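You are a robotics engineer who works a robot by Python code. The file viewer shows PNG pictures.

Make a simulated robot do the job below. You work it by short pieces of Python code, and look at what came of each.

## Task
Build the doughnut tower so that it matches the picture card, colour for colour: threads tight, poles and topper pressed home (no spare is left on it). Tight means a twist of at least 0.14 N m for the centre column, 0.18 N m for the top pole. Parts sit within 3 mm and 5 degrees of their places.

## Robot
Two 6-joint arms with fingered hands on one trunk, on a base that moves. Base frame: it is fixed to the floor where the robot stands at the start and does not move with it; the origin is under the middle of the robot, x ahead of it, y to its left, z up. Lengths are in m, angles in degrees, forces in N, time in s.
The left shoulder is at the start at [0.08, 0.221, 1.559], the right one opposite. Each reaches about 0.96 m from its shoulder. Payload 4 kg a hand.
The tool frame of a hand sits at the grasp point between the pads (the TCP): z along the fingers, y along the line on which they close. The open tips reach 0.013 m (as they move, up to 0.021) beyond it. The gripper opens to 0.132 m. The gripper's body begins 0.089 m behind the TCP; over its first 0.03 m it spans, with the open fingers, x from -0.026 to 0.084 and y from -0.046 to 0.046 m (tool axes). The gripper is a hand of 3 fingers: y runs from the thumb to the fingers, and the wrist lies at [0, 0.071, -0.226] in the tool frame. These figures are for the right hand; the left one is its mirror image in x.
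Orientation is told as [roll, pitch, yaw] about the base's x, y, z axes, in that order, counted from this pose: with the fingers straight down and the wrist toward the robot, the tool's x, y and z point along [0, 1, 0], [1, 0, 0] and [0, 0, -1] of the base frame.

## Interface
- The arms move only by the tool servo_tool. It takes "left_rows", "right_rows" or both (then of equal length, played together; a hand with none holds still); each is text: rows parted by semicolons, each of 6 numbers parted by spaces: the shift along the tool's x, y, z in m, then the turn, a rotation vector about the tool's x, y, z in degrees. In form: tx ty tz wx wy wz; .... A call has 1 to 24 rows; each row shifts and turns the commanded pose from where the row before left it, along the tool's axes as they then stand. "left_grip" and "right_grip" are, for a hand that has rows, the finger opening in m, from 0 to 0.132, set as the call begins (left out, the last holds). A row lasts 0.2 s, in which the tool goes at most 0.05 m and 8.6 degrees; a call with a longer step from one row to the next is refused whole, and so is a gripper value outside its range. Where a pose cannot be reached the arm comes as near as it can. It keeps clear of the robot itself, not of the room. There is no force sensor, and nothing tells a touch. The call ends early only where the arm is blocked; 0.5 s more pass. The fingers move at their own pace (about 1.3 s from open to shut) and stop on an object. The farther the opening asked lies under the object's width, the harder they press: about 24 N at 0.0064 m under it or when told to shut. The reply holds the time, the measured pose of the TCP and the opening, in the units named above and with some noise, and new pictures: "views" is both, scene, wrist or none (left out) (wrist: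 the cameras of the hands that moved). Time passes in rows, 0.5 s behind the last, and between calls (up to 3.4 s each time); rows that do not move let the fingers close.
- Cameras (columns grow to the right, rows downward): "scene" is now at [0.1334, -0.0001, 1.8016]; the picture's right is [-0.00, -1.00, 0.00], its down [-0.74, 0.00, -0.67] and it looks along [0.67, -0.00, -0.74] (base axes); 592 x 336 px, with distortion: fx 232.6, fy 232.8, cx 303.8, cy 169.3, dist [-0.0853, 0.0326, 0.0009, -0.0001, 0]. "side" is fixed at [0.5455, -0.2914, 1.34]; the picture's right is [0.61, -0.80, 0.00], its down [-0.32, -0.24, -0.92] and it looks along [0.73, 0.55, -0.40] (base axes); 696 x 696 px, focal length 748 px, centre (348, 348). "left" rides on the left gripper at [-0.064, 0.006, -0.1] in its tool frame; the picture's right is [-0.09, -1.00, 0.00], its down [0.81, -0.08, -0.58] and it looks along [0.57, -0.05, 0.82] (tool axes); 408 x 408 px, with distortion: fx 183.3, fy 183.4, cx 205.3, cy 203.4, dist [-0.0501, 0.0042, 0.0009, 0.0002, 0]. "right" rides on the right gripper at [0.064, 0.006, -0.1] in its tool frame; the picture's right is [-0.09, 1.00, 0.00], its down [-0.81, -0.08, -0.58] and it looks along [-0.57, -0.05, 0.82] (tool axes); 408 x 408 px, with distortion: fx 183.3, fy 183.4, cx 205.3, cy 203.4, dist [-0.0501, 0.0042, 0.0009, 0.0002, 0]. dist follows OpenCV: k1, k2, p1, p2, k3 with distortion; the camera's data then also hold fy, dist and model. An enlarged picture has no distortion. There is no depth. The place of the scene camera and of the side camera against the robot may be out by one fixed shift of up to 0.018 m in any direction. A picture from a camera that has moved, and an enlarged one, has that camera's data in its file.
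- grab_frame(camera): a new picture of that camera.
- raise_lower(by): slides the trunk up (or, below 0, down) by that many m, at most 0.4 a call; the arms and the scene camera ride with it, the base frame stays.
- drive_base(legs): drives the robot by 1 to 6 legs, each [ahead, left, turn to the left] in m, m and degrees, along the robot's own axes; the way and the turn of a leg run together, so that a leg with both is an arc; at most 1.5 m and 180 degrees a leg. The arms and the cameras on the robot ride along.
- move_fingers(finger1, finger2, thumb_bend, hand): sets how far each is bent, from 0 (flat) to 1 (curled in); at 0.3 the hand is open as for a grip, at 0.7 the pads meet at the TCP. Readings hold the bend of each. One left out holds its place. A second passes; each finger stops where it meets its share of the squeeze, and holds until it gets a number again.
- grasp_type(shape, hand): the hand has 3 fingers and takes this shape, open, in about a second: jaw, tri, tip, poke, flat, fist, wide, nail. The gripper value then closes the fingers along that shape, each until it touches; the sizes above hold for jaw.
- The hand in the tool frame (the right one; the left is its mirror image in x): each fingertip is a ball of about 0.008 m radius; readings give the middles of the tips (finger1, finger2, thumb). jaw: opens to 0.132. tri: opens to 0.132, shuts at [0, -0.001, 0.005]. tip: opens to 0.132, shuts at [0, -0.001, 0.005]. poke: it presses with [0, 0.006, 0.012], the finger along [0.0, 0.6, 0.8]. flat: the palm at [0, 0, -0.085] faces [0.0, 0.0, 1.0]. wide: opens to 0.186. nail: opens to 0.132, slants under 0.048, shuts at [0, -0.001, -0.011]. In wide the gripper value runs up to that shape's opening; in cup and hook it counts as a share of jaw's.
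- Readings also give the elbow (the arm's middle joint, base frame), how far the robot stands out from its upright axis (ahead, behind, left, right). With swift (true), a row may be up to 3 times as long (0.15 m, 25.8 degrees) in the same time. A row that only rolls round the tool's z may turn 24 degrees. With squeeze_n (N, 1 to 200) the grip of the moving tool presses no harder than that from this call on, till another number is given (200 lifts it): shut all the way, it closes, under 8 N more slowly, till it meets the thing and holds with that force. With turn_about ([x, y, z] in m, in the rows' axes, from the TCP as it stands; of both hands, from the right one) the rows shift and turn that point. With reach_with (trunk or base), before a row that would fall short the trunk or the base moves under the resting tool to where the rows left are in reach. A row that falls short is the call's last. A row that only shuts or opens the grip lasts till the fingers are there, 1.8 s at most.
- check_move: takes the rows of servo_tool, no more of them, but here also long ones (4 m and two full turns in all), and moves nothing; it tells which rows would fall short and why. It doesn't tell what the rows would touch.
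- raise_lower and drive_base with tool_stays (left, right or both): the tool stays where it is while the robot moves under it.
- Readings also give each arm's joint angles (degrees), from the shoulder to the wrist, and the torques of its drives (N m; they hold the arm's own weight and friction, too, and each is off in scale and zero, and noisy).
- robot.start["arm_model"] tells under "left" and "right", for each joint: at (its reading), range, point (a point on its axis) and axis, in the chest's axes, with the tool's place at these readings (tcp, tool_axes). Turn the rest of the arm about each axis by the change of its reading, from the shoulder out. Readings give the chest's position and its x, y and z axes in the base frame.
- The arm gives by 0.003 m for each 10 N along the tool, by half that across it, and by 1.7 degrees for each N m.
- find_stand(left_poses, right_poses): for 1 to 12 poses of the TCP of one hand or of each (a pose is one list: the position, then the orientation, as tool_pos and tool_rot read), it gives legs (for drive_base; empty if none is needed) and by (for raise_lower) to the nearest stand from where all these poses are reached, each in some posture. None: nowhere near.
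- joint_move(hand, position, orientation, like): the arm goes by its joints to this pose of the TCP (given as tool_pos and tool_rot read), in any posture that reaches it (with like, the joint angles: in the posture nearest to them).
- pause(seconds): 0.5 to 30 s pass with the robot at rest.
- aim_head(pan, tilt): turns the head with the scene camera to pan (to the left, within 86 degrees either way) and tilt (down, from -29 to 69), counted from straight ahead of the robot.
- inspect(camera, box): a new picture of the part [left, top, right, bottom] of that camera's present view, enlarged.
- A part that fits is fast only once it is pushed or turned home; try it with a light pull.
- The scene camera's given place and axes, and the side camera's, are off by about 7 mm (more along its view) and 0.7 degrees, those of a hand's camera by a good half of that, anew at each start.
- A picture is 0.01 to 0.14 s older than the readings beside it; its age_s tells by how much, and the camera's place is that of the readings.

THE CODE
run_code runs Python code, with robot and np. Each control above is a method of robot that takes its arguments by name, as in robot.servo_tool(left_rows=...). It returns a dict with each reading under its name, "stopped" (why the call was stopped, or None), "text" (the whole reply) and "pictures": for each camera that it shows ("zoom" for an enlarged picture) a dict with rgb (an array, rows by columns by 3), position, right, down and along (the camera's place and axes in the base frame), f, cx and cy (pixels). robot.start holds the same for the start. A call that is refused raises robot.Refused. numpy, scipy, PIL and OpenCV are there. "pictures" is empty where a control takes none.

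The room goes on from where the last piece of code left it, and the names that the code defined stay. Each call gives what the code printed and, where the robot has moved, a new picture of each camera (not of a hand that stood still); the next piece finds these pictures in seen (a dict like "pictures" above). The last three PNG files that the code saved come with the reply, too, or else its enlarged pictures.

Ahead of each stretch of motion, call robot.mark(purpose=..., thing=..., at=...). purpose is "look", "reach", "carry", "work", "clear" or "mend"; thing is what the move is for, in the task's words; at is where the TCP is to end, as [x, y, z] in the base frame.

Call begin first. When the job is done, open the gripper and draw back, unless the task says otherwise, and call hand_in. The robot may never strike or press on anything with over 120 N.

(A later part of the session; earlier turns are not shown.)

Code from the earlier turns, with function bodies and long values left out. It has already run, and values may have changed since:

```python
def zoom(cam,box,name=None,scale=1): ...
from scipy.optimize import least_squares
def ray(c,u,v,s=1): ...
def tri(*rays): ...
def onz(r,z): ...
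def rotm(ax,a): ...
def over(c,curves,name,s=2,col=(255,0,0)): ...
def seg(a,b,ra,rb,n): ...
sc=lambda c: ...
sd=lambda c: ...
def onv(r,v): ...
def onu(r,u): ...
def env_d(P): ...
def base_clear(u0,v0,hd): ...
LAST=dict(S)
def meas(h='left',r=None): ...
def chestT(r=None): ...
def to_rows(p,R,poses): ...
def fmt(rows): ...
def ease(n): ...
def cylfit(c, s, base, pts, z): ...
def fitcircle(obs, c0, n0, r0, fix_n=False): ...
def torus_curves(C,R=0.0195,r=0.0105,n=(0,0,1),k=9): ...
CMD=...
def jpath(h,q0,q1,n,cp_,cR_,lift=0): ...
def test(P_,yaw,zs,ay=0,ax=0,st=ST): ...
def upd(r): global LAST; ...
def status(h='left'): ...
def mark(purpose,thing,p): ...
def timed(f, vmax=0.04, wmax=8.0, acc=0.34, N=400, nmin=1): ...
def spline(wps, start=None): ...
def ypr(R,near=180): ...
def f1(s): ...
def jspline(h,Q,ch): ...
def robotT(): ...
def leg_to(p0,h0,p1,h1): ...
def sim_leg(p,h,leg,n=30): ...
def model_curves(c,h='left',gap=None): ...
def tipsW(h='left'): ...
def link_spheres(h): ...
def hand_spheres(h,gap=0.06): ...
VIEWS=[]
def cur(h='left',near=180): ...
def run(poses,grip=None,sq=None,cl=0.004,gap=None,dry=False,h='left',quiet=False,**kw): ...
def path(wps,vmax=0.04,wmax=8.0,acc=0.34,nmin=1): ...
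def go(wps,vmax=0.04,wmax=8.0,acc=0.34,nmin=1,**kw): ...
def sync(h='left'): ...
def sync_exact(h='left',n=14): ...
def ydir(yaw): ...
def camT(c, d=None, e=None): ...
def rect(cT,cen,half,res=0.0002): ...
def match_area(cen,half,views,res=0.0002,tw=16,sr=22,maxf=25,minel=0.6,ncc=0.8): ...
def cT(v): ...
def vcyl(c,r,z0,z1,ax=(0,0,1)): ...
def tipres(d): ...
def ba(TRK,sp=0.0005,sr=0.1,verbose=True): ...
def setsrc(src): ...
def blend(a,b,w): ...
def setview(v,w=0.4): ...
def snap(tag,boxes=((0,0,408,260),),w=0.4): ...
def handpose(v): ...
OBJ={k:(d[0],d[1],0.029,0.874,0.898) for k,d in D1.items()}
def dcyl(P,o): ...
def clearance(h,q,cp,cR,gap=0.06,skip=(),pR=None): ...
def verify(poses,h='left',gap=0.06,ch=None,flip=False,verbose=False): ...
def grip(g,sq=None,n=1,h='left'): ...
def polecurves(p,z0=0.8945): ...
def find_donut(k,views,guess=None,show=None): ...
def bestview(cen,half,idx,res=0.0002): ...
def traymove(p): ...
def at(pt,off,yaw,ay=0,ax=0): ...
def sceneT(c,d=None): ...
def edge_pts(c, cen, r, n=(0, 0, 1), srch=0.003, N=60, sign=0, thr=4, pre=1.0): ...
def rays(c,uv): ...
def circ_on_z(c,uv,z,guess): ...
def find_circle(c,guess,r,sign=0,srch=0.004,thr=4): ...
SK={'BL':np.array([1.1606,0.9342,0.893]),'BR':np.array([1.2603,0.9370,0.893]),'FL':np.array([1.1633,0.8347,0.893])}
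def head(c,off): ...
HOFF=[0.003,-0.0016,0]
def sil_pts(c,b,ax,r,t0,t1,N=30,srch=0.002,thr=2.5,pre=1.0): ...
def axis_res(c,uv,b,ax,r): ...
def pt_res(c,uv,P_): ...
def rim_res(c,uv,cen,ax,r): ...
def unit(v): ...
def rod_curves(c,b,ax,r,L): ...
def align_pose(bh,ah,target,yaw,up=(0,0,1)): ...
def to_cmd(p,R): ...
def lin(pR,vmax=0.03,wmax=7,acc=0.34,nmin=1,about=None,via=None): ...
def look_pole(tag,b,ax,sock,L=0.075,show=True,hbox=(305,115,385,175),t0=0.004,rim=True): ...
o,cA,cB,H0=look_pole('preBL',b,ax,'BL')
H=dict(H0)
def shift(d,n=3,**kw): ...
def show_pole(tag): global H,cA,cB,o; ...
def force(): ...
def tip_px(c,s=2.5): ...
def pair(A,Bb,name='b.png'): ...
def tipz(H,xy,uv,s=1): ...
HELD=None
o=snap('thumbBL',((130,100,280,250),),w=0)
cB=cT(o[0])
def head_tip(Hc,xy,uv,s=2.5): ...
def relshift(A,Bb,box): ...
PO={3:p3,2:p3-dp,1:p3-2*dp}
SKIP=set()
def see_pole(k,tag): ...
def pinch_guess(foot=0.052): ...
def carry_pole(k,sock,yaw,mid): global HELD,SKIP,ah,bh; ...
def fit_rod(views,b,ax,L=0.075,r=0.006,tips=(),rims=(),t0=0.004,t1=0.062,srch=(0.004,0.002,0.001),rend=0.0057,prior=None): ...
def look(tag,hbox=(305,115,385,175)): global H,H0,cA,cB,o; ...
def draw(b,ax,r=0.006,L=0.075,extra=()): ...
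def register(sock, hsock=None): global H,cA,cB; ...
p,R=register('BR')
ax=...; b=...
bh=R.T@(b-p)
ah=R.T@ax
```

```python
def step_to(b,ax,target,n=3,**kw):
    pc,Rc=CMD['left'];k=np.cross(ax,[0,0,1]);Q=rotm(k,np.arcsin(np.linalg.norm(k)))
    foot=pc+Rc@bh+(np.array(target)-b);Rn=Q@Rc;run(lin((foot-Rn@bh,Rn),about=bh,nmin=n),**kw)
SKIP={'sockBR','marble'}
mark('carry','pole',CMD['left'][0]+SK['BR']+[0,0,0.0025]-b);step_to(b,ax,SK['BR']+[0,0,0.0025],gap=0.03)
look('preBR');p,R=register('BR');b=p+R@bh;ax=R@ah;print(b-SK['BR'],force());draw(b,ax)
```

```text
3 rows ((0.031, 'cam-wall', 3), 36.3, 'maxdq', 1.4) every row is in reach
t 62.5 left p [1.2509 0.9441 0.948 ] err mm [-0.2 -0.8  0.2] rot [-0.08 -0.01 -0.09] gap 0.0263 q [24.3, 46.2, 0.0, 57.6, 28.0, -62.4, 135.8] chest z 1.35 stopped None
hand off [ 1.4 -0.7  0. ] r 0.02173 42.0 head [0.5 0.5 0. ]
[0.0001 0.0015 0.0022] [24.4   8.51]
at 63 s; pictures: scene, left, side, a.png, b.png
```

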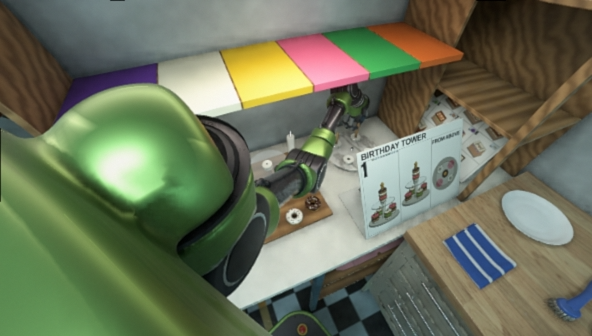

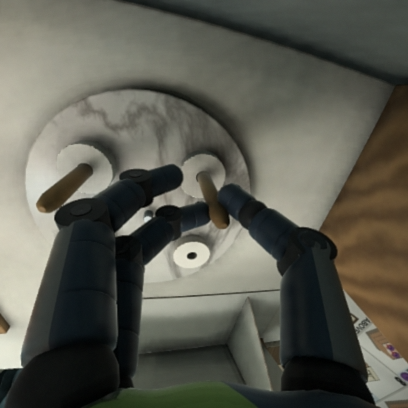

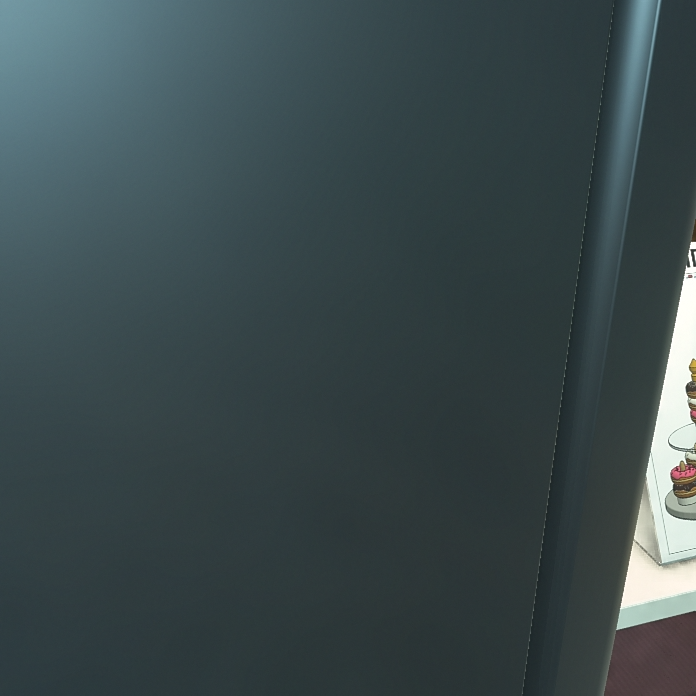

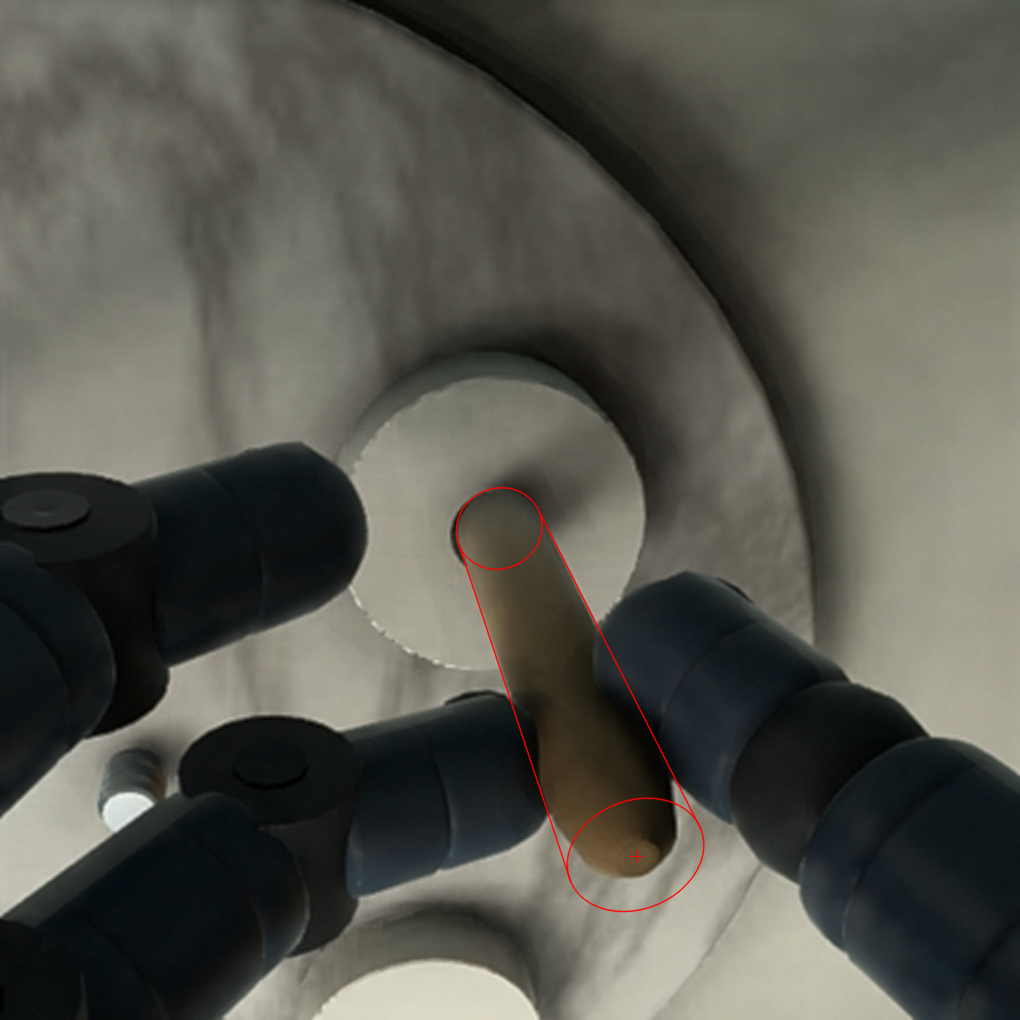

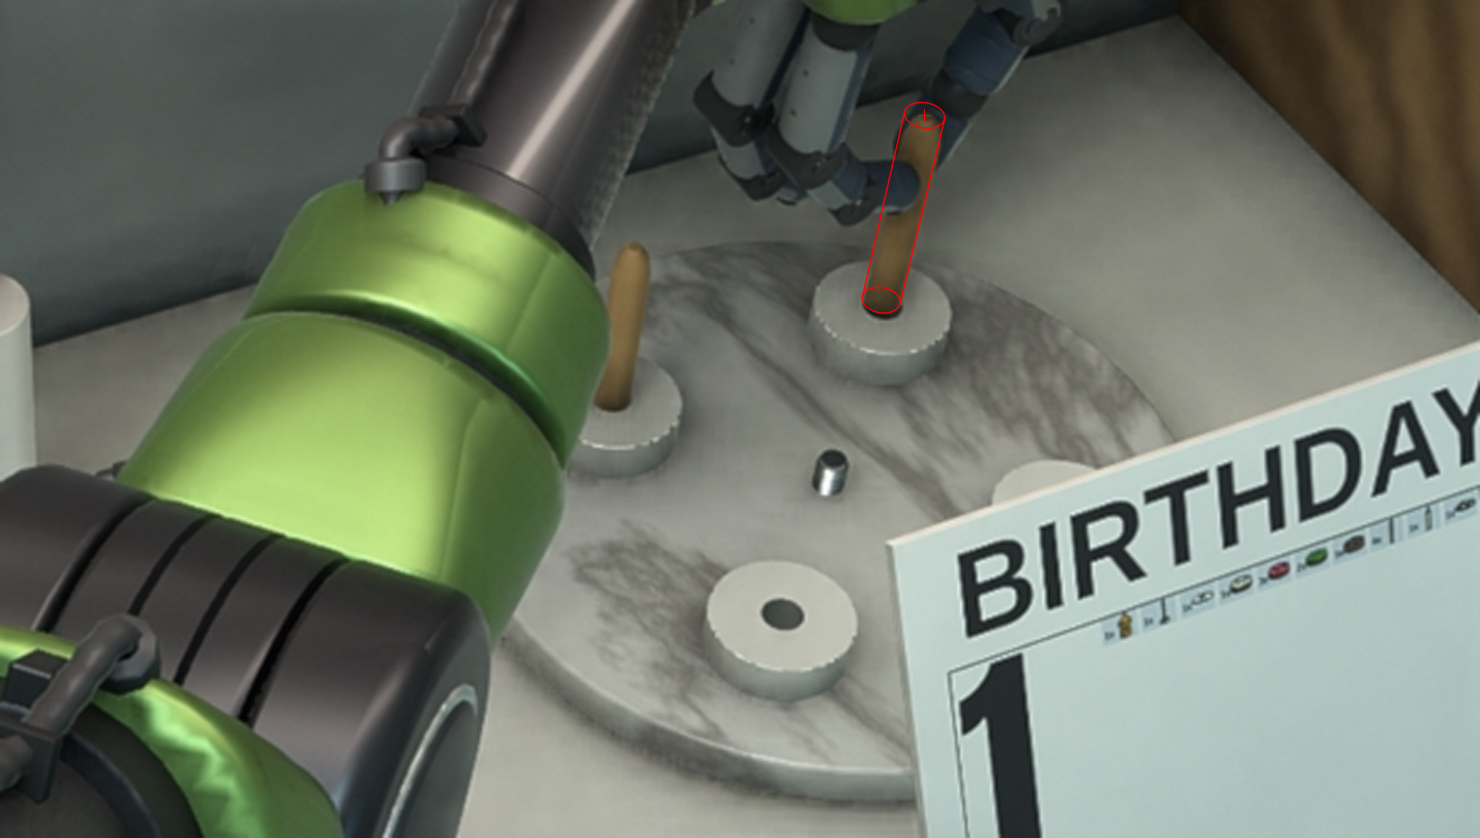

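```python
def down(d,zs,**kw):
    p,R=CMD['left'];d=np.r_[d[:2],0];run([(p+d+[0,0,-z],R) for z in zs],**kw)
d=SK['BR']-b;d[1]*=0.85;mark('carry','pole',CMD['left'][0]+[d[0],d[1],-0.009])
down(d,(0.0005,0.003,0.006,0.009),gap=0.03)
look('inBR');p,R=register('BR');b=p+R@bh;ax=R@ah;print(b-SK['BR'],force());draw(b,ax)
```

```text
4 rows ((0.0298, 'fing-poleBL', 4), 36.8, 'maxdq', 0.4) every row is in reach
t 63.8 left p [1.2512 0.944  0.9388] err mm [ 0.2  0.5 -0. ] rot [-0.09  0.09 -0.09] gap 0.0263 q [24.3, 46.1, 0.0, 56.2, 28.4, -61.2, 135.0] chest z 1.35 stopped None
hand off [ 1.3 -0.4  0. ] r 0.02173 36.0 head [0.4 0.5 0. ]
[ 0.0003  0.0017 -0.007 ] [25.27  7.93]
at 64 s; pictures: scene, left, side, a.png, b.png
```

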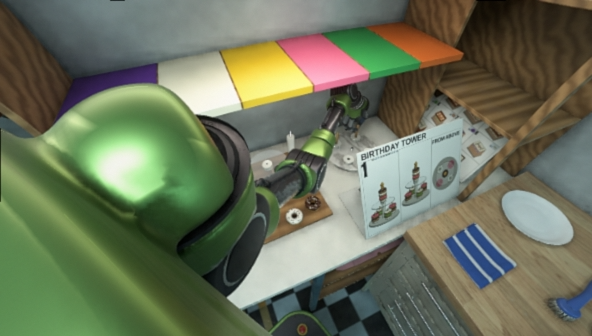

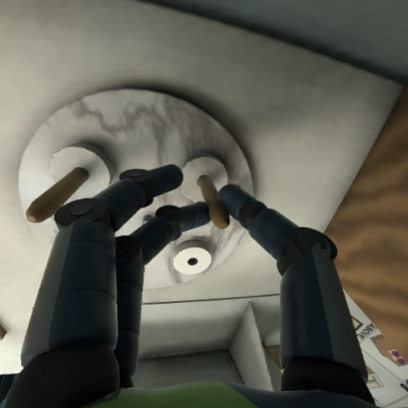

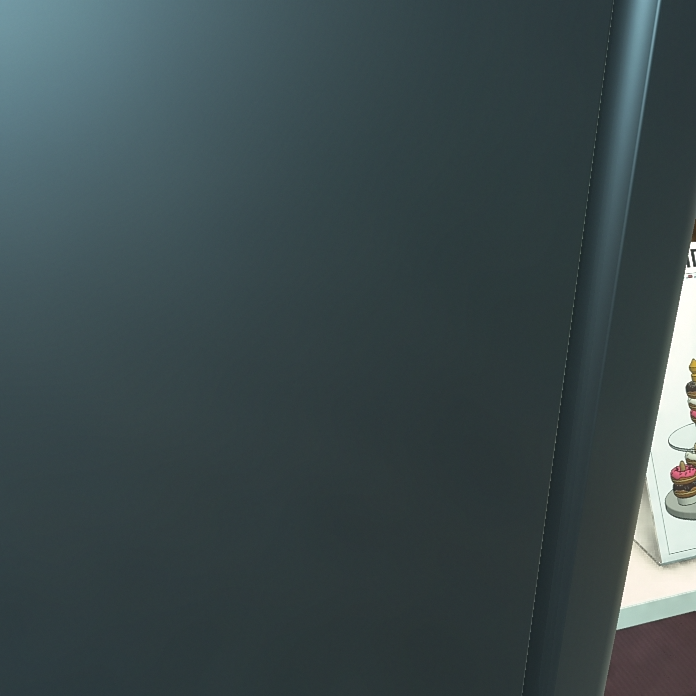

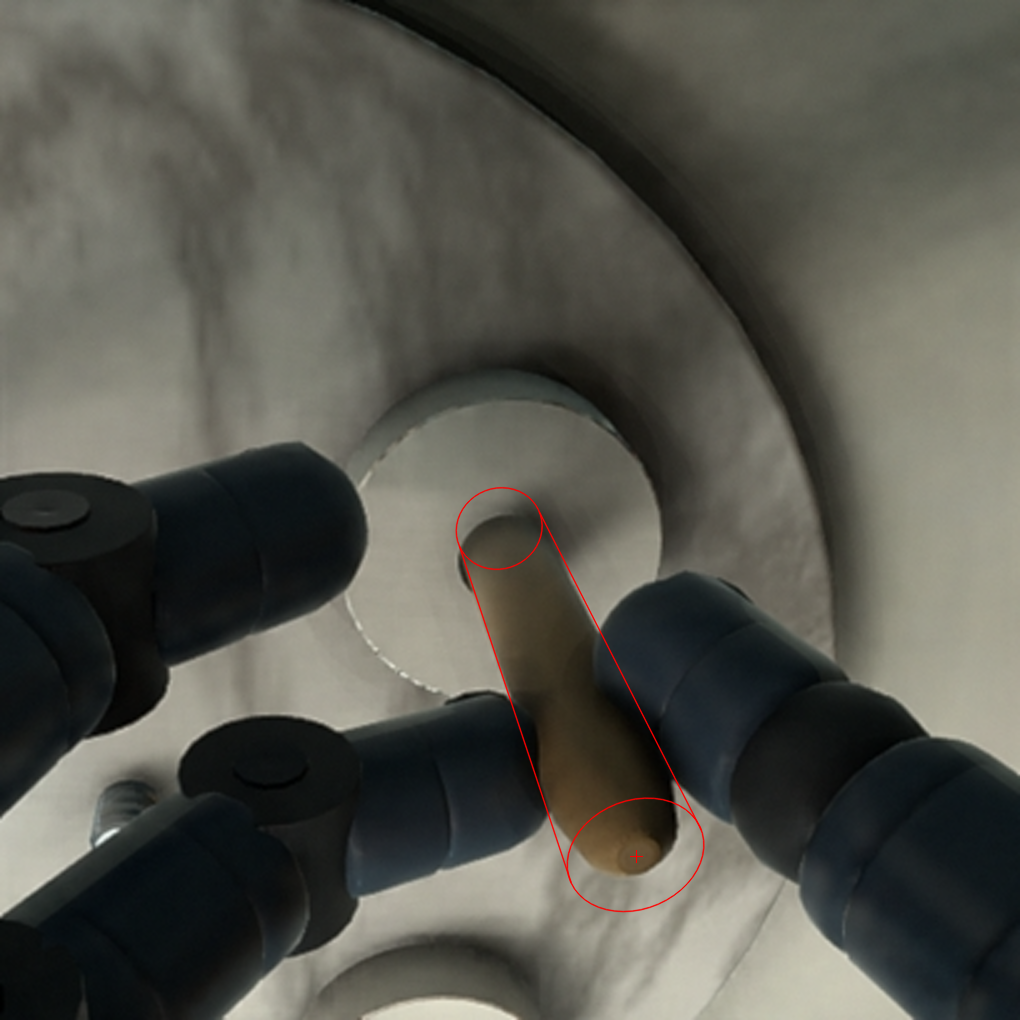

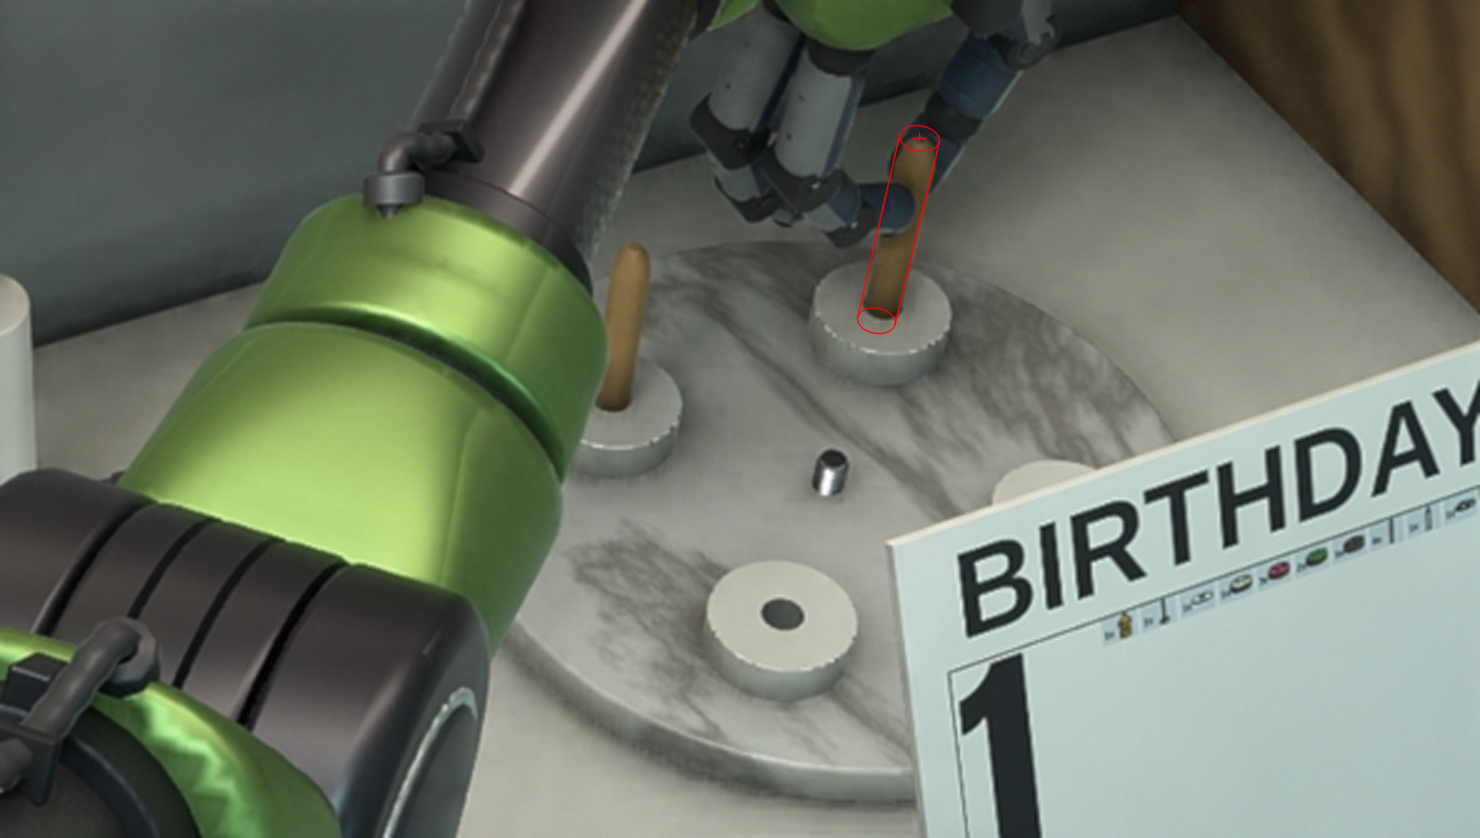

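```python
mark('work','pole',CMD['left'][0]+[0,-0.001,-0.015])
down(np.array([0,-0.001]),(0.003,0.006,0.009,0.012,0.015),gap=0.03,cl=-0.02);print(force(),LAST['left_fingertips'])
Hb=zoom('scene',[343,117,363,143])
mark('work','pole',CMD['left'][0]+[0,0,0.013]);shift([0,0,0.013],4,gap=0.03,cl=-0.02);print(force())
Ha=zoom('scene',[343,117,363,143]);pair(Hb,Ha)
```

```text
5 rows ((0.023, 'fing-poleBL', 5), 37.6, 'maxdq', 0.4) every row is in reach
t 65.2 left p [1.2502 0.9429 0.9307] err mm [-0.8  0.3  6.9] rot [ 0.24 -0.28 -0.14] gap 0.0283 q [24.3, 45.6, 0.0, 55.4, 28.8, -59.7, 134.2] chest z 1.349 stopped None
[18.81  4.81] [[-0.0119, 0.0231, 0.0048], [0.0119, 0.0008, -0.0019], [-0.0003, -0.0194, 0.0031]]
4 rows ((0.0235, 'fing-poleBL', 1), 37.4, 'maxdq', 0.7) every row is in reach
t 66.2 left p [1.2509 0.9431 0.9321] err mm [-0.1  0.5 -4.7] rot [-0.01  0.3  -0.07] gap 0.0265 q [24.2, 45.7, 0.0, 56.2, 28.4, -60.8, 134.9] chest z 1.348 stopped None
[28.3 10.8]
at 66 s; pictures: scene, left, side, b.png
```

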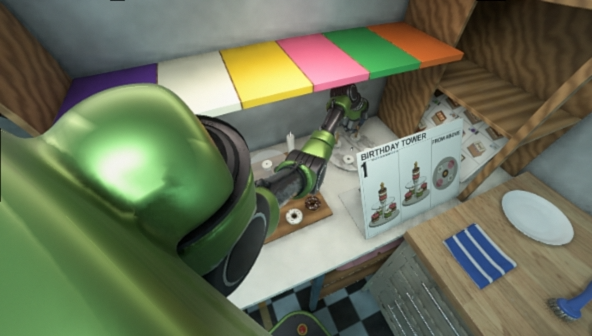

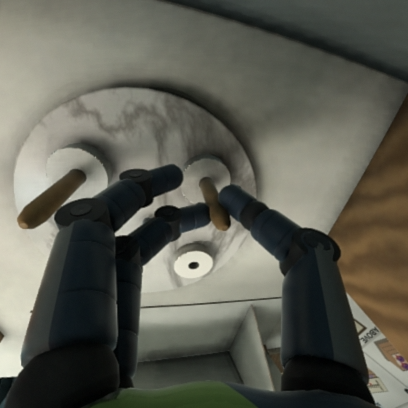

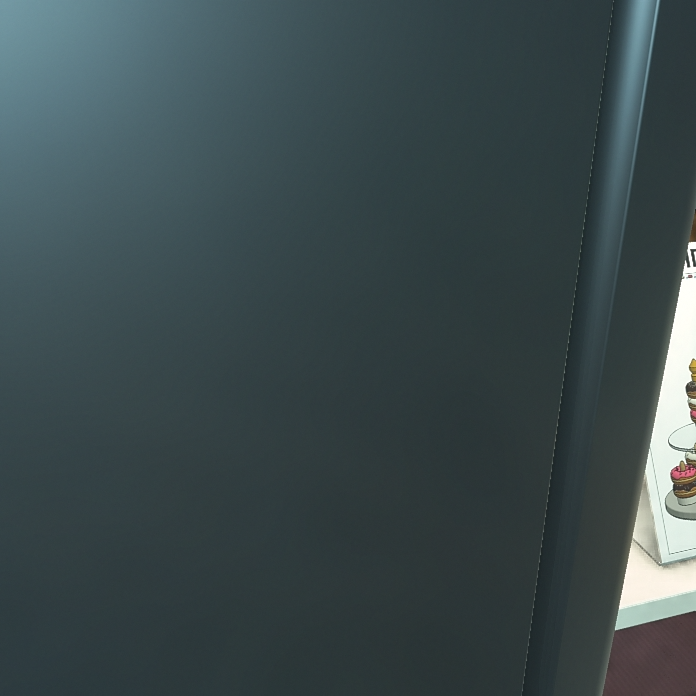

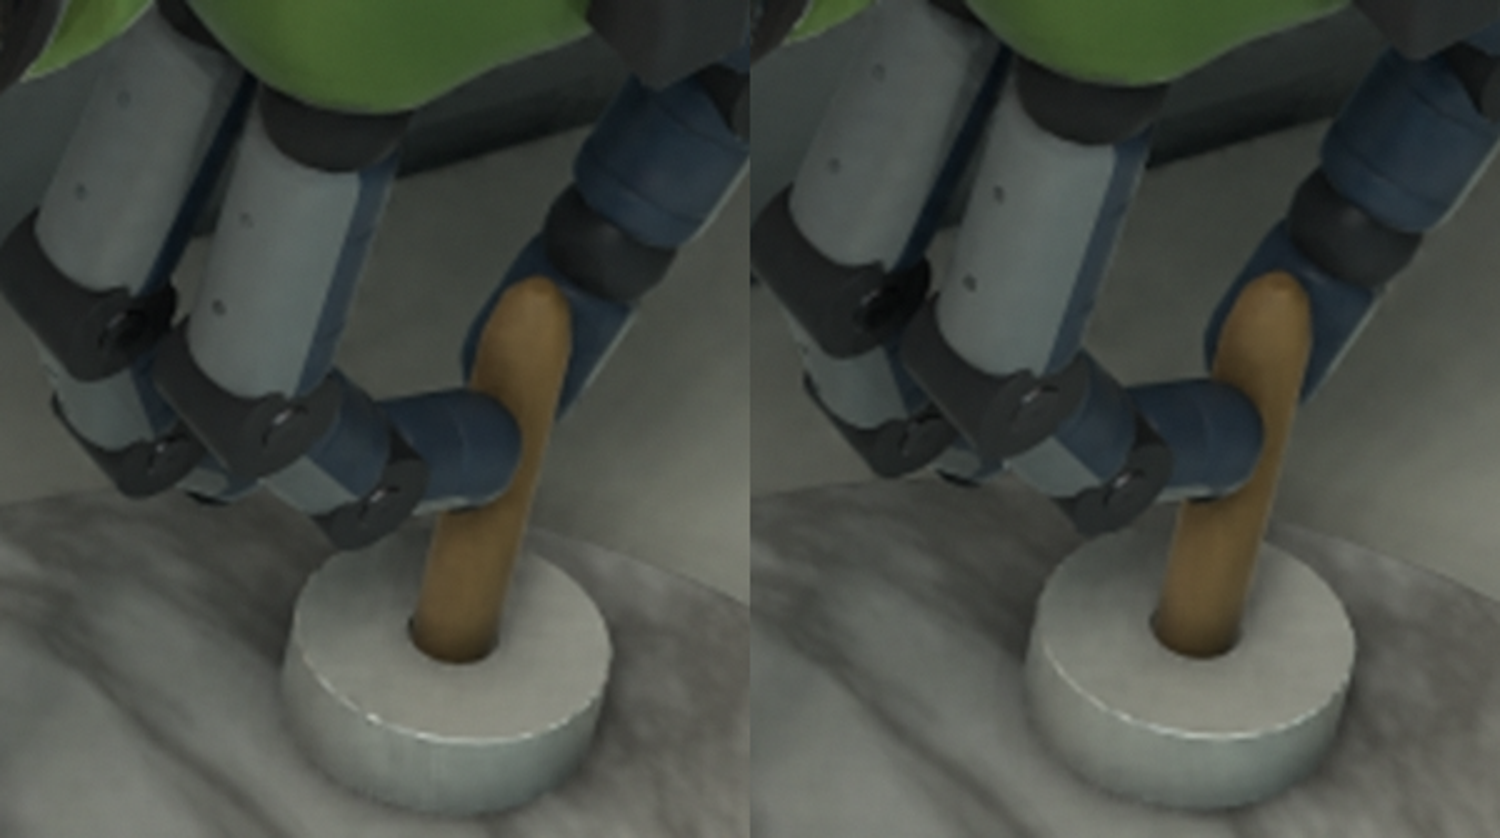

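```python
print(head_tip(Ha,SK['BR'],(1280-750+375,283)))
HELD=None;OBJ['poleBR']=(SK['BR'][0],SK['BR'][1],0.006,0.88,0.9555)
def release_pinch(sock):
    p,R=CMD['left'];mark('clear','pole',p);run([(p-[0,0,0.003],R),(p-[0,0,0.003],R)],grip=0.03,cl=-0.02,quiet=True)
release_pinch('BR');SKIP=set()
PIN=np.array([0.006,-0.0005,0]);PO[2]=onz(ray(cT([v for v in VIEWS if v['tag']=='at3'][0]),376,205,2.5),0.951);print(PO[2])
def to_rack(k,yaw=250,first=None):
    c=cur();g=at([*PO[k][:2],0.931],PIN,yaw)
    W=[[c[0],c[1],0.955,*c[3:]],[c[0]-0.008,c[1]-0.006,0.976,c[3],c[4]*0.8,c[5]*0.8]]+(first or [])+[[0.93,0.845,0.978,207],[g[0]+0.08,0.885,0.977,yaw-12],[g[0]+0.004,g[1]-0.002,0.970,yaw-1],[g[0],g[1],0.955,yaw],g]
    mark('reach','pole',g[:3]);go(W,cl=0.001)
to_rack(2,252,[[1.15,0.87,0.98,190,-2,4]])
v=see_pole(2,'at2')
Hn=sceneT(zoom('scene',[305,115,385,175],'b.png',2.5))
for k in('BL','BR','FL'): print(k,find_circle(Hn,SK[k]+HOFF,0.0217,0,0.003)[:2]-SK[k][:2]-HOFF[:2])
```

```text
(array([ 1.2631,  0.9356,  0.893 ,  0.0219, 44.    ]), array([1.2634, 0.9353, 0.9549]))
[0.5648 0.9289 0.951 ]
23 rows ((0.0017, 'fing-poleBR', 1), 12.0, 'maxdq', 10.8) every row is in reach
t 72.5 left p [0.5591 0.9286 0.932 ] err mm [ 0.1 -1.8  1. ] rot [-0.03  0.22 -0.05] gap 0.0297 q [91.4, 11.6, 0.0, 114.2, 23.5, -92.3, 149.5] chest z 1.349 stopped None
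hole [ 0.5655  0.9289  0.8957  0.0071 35.    ]
BL [-0.0007 -0.0006]
BR [-0.0007 -0.0004]
FL [-0.0003 -0.0005]
at 73 s; pictures: scene, left, side, a.png, b.png
```

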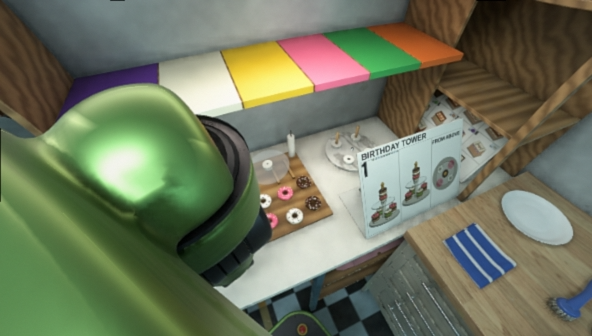

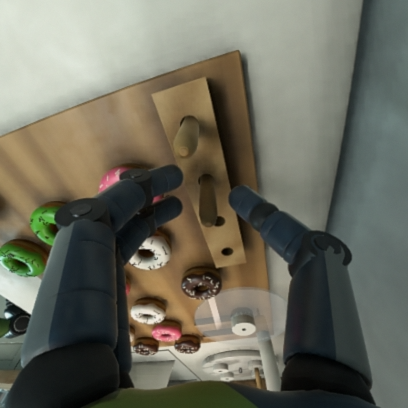

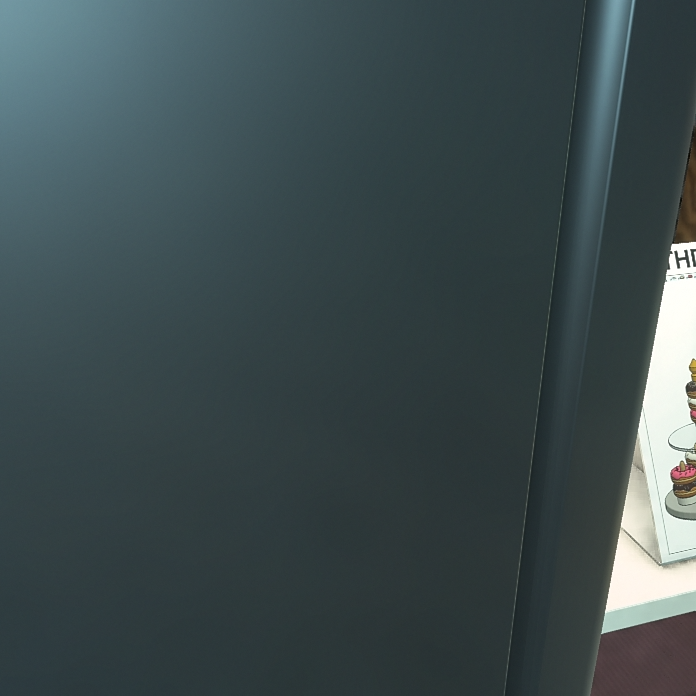

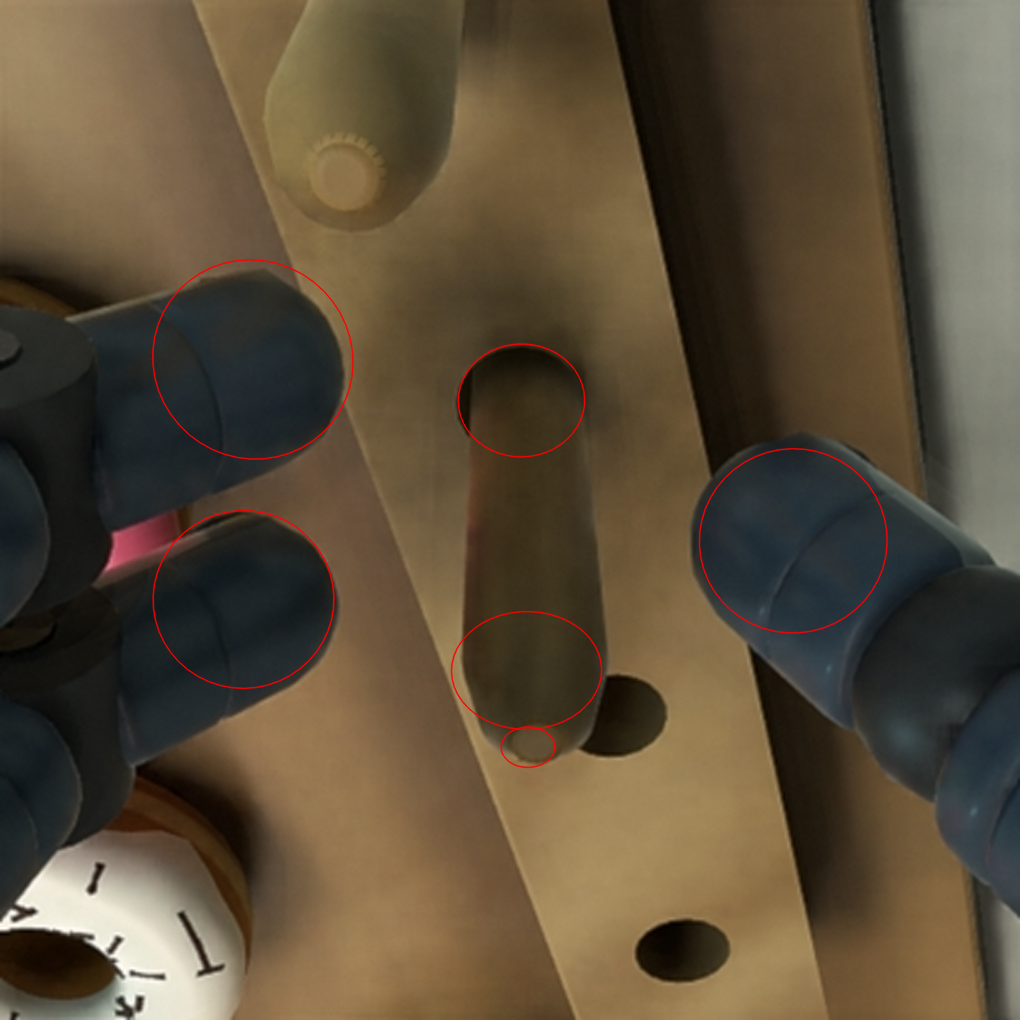

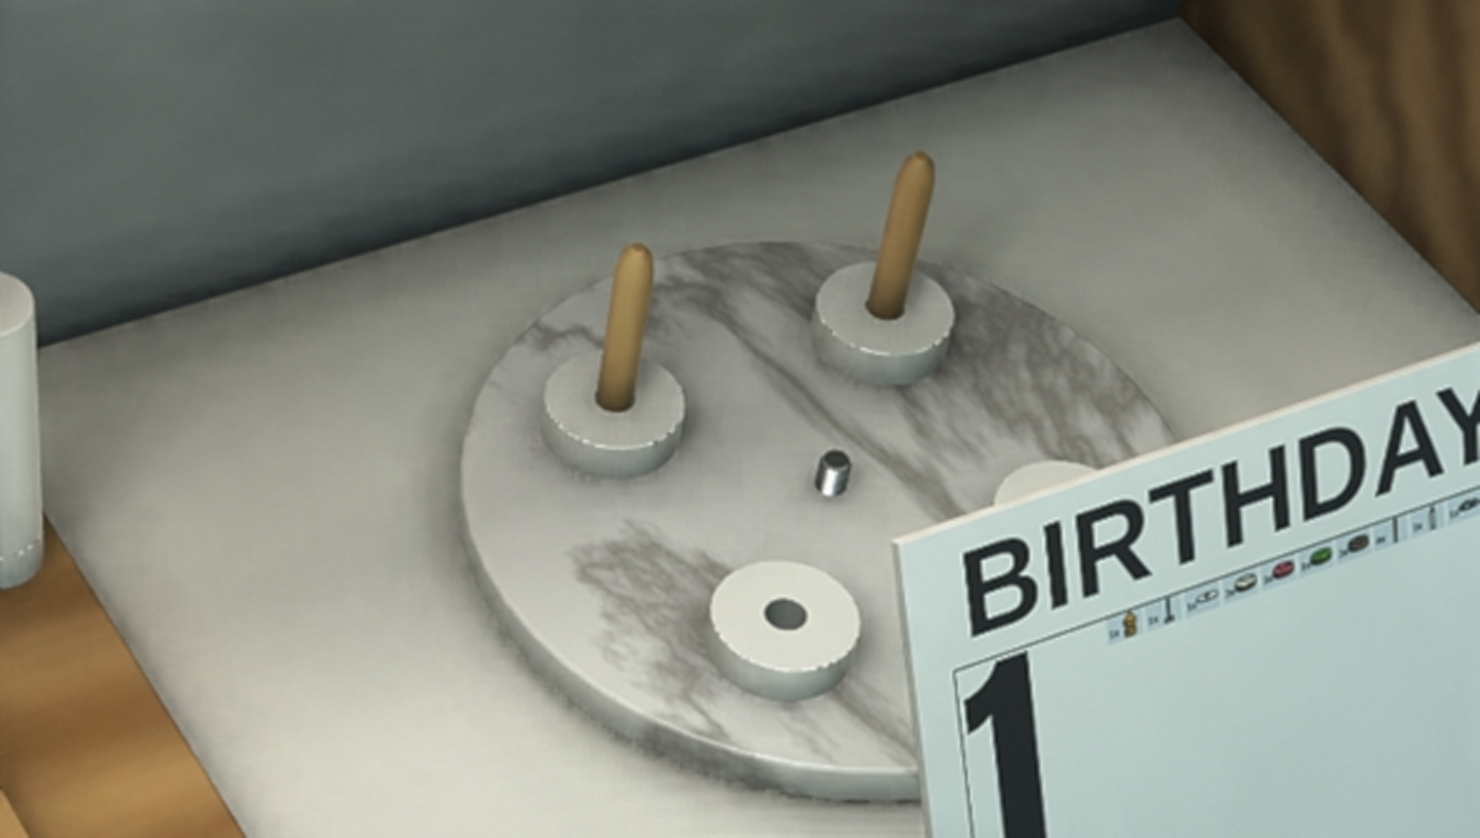

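```python
vat2=v;PO[1]=onz(ray(cT(v),344,176,2.5),0.951);print(PO[1])
mark('reach','pole',CMD['left'][0])
upd(robot.move_fingers(finger2=0.75,thumb_bend=0.685,hand='left'));print(LAST['left_fingertips'],LAST['left_bend'])
t=np.array(LAST['left_fingertips']);assert 0.022<np.linalg.norm(t[1]-t[2])<0.028
OBJ['pole1']=(PO[1][0],PO[1][1],0.006,0.874,0.951)
carry_pole(2,'FR',160,[[1.16,0.835,0.974,172]])
print(LAST['left_fingertips'])
look('hovFR');p,R=meas();b=p+R@bh;ax=R@ah;draw(b,ax);print(find_circle(cB,SK['FR'],0.0217),SK['FR'])
```

```text
[0.5201 0.9282 0.951 ]
[[-0.0121, 0.0222, 0.0055], [0.0119, 0.0076, 0.0028], [-0.0007, -0.0135, 0.0046]] [0.61, 0.71, 0.68]
[160.0674  -2.1463   3.5982]
21 rows ((0.0105, 'held-sockFR', 21), 13.2, 'maxdq', 10.6) every row is in reach
t 79.1 left p [1.2622 0.8433 0.9591] err mm [ 1.3 -0.4 -0.6] rot [-0.21 -0.14  0.11] gap 0.0211 q [19.2, 45.2, 0.0, 63.0, 35.5, -81.7, 124.3] chest z 1.348 stopped None
[[-0.0121, 0.0222, 0.0055], [0.0122, 0.0079, 0.0035], [0.0, -0.0109, 0.0039]]
[ 1.2633  0.8376  0.893   0.0216 45.    ] [1.263  0.8375 0.893 ]
at 79 s; pictures: scene, left, side, a.png, b.png
```

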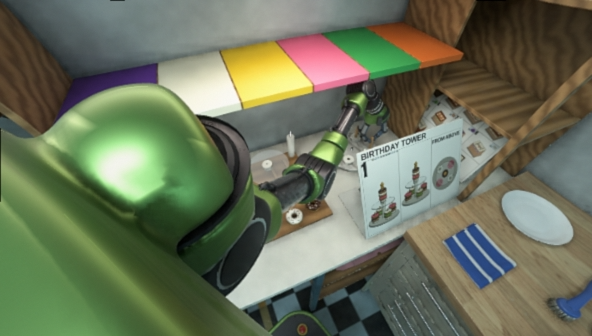

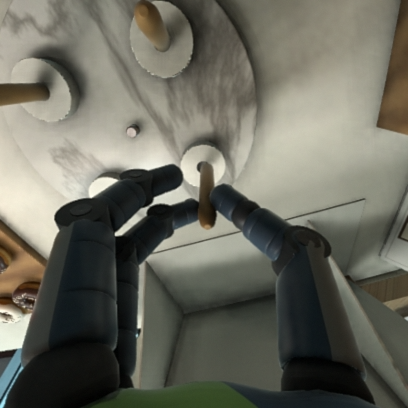

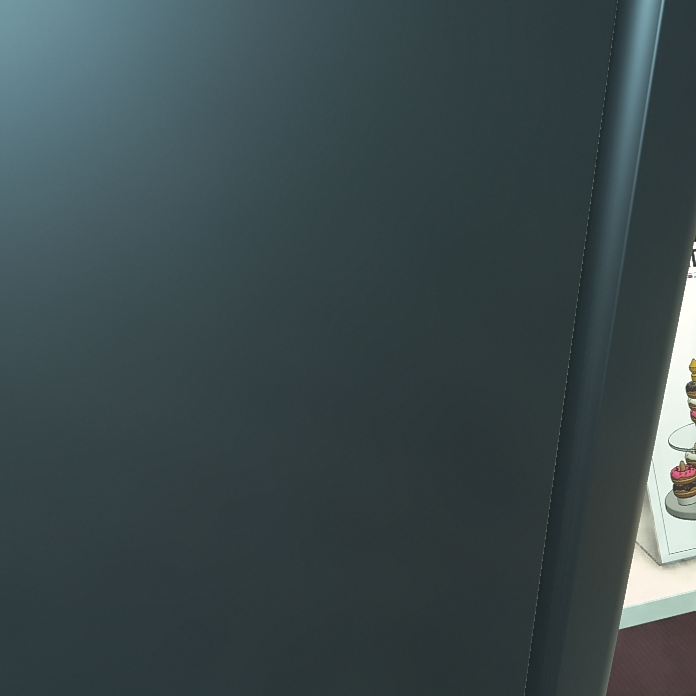

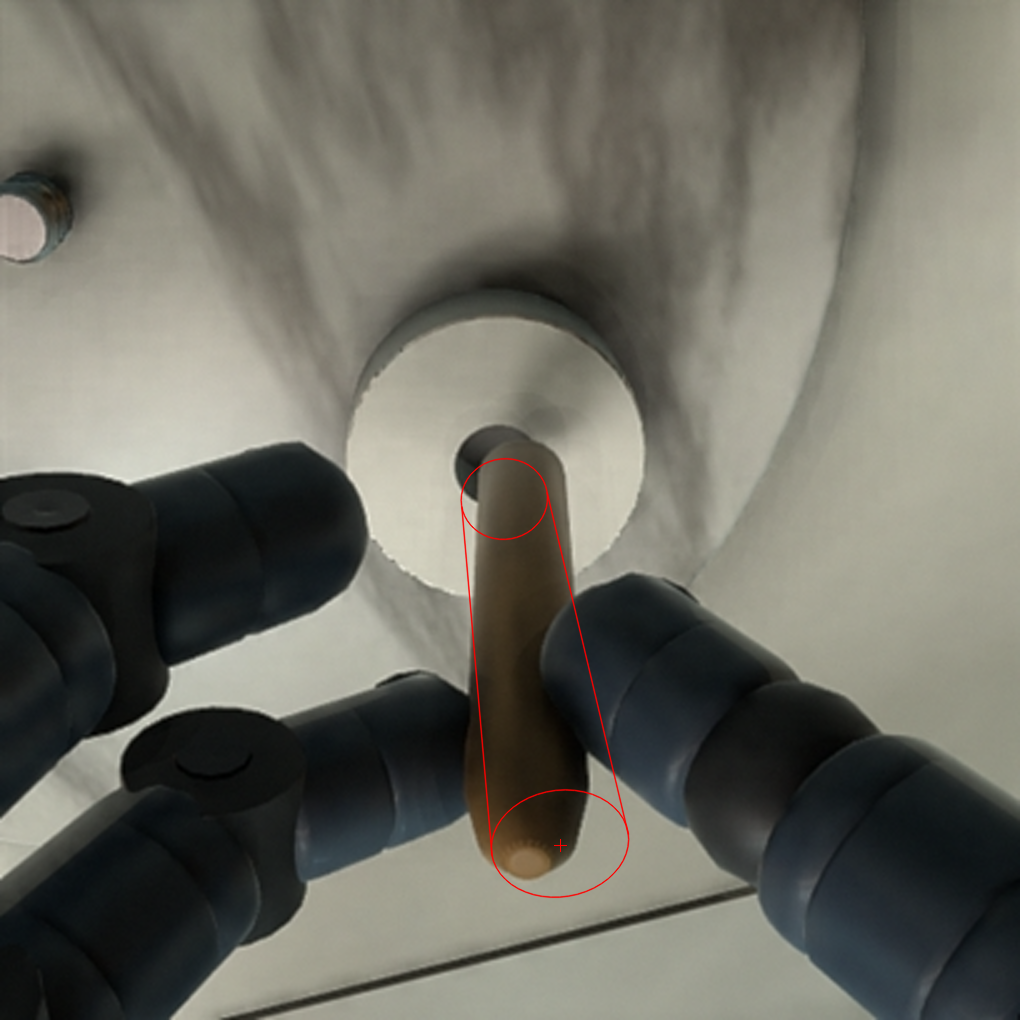

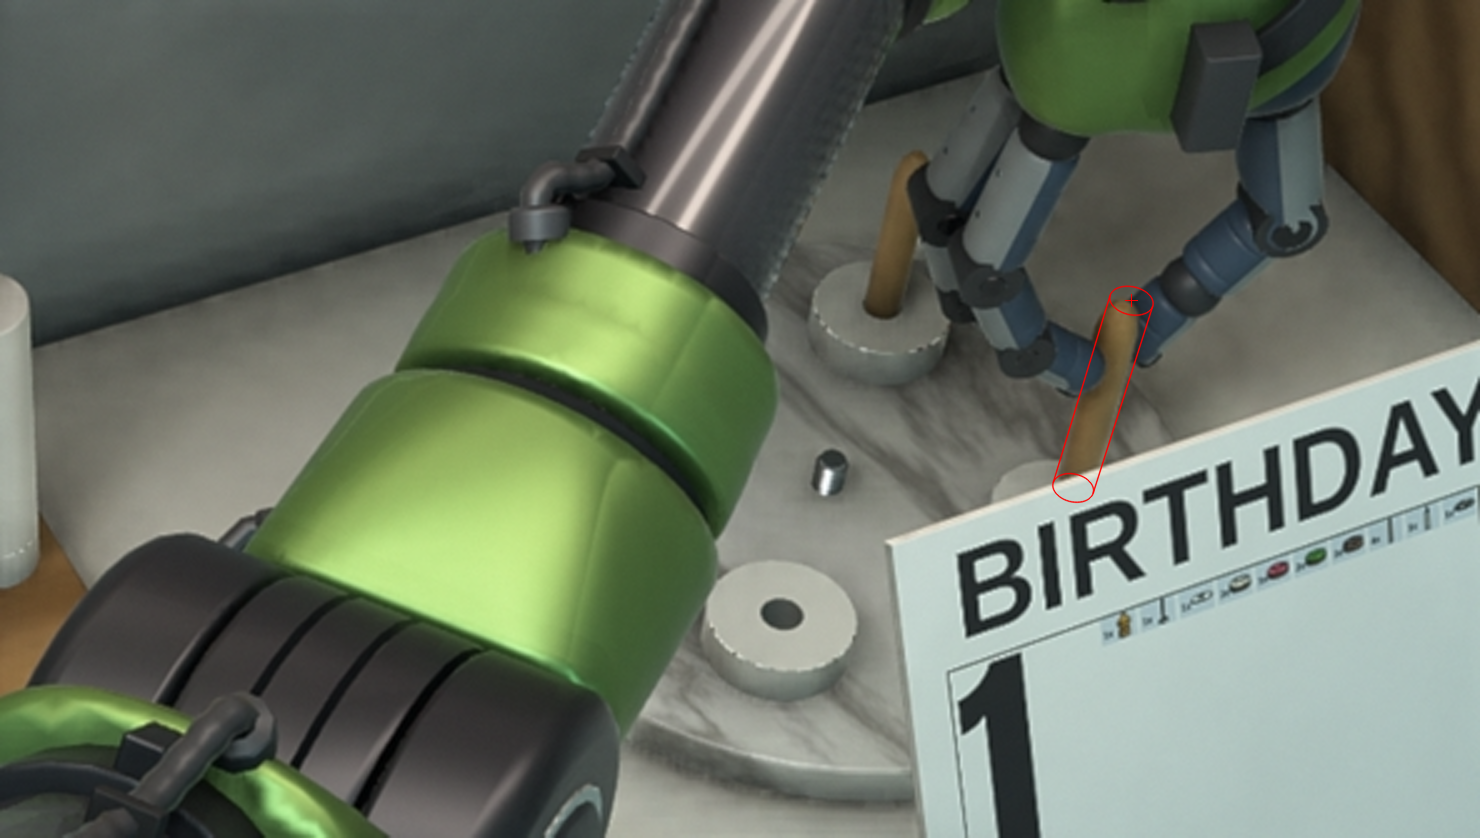

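```python
p,R=register('FR','FL')
tp=tri(ray(cB,529,862,2.5),ray(H,1123,303,2.5));print(tp)
o_,d_=ray(cB,523,483,2.5);ts=np.linspace(0.1,0.2,1001);ts=ts[np.abs(np.linalg.norm(o_+ts[:,None]*d_-tp[0],axis=1)-0.075).argmin()];b=o_+ts*d_
b,ax=fit_rod([cA,cB,H],b,unit(tp[0]-b),tips=[(cB,np.array([529,862])/2.5),(H,np.array([1123,303])/2.5)],rims=[(cB,np.array([[524,441]])/2.5)],srch=(0.002,0.001),t0=0.008)
bh=R.T@(b-p);ah=R.T@ax;print(bh,ah);draw(b,ax)
def pinch_off():
    t=np.array(LAST['left_fingertips']);m=(t[1]+t[2])/2;v_=m-bh;c=bh+ah*(v_@ah);d=unit(t[1]-t[2]);n=unit(np.cross(d,ah));print('pole off the pinch line mm',round((c-m)@n*1000,1),'along',round((c-m)@d*1000,1))
pinch_off()
```

```text
hand off [-0.3 -0.1  0. ] r 0.02162 45.0 head [0.2 0.6 0. ]
(array([1.26  , 0.8371, 0.9795]), [np.float64(7.227789073031385e-05), np.float64(7.227789073008156e-05)])
foot [1.2658 0.8372 0.9047] tilt [-4.4 -0.1] inliers 97 / 146
[ 0.0062 -0.0021  0.0545] [-0.0064  0.0057 -1.    ]
pole off the pinch line mm 0.0 along -0.4
at 79 s; pictures: a.png, b.png
```

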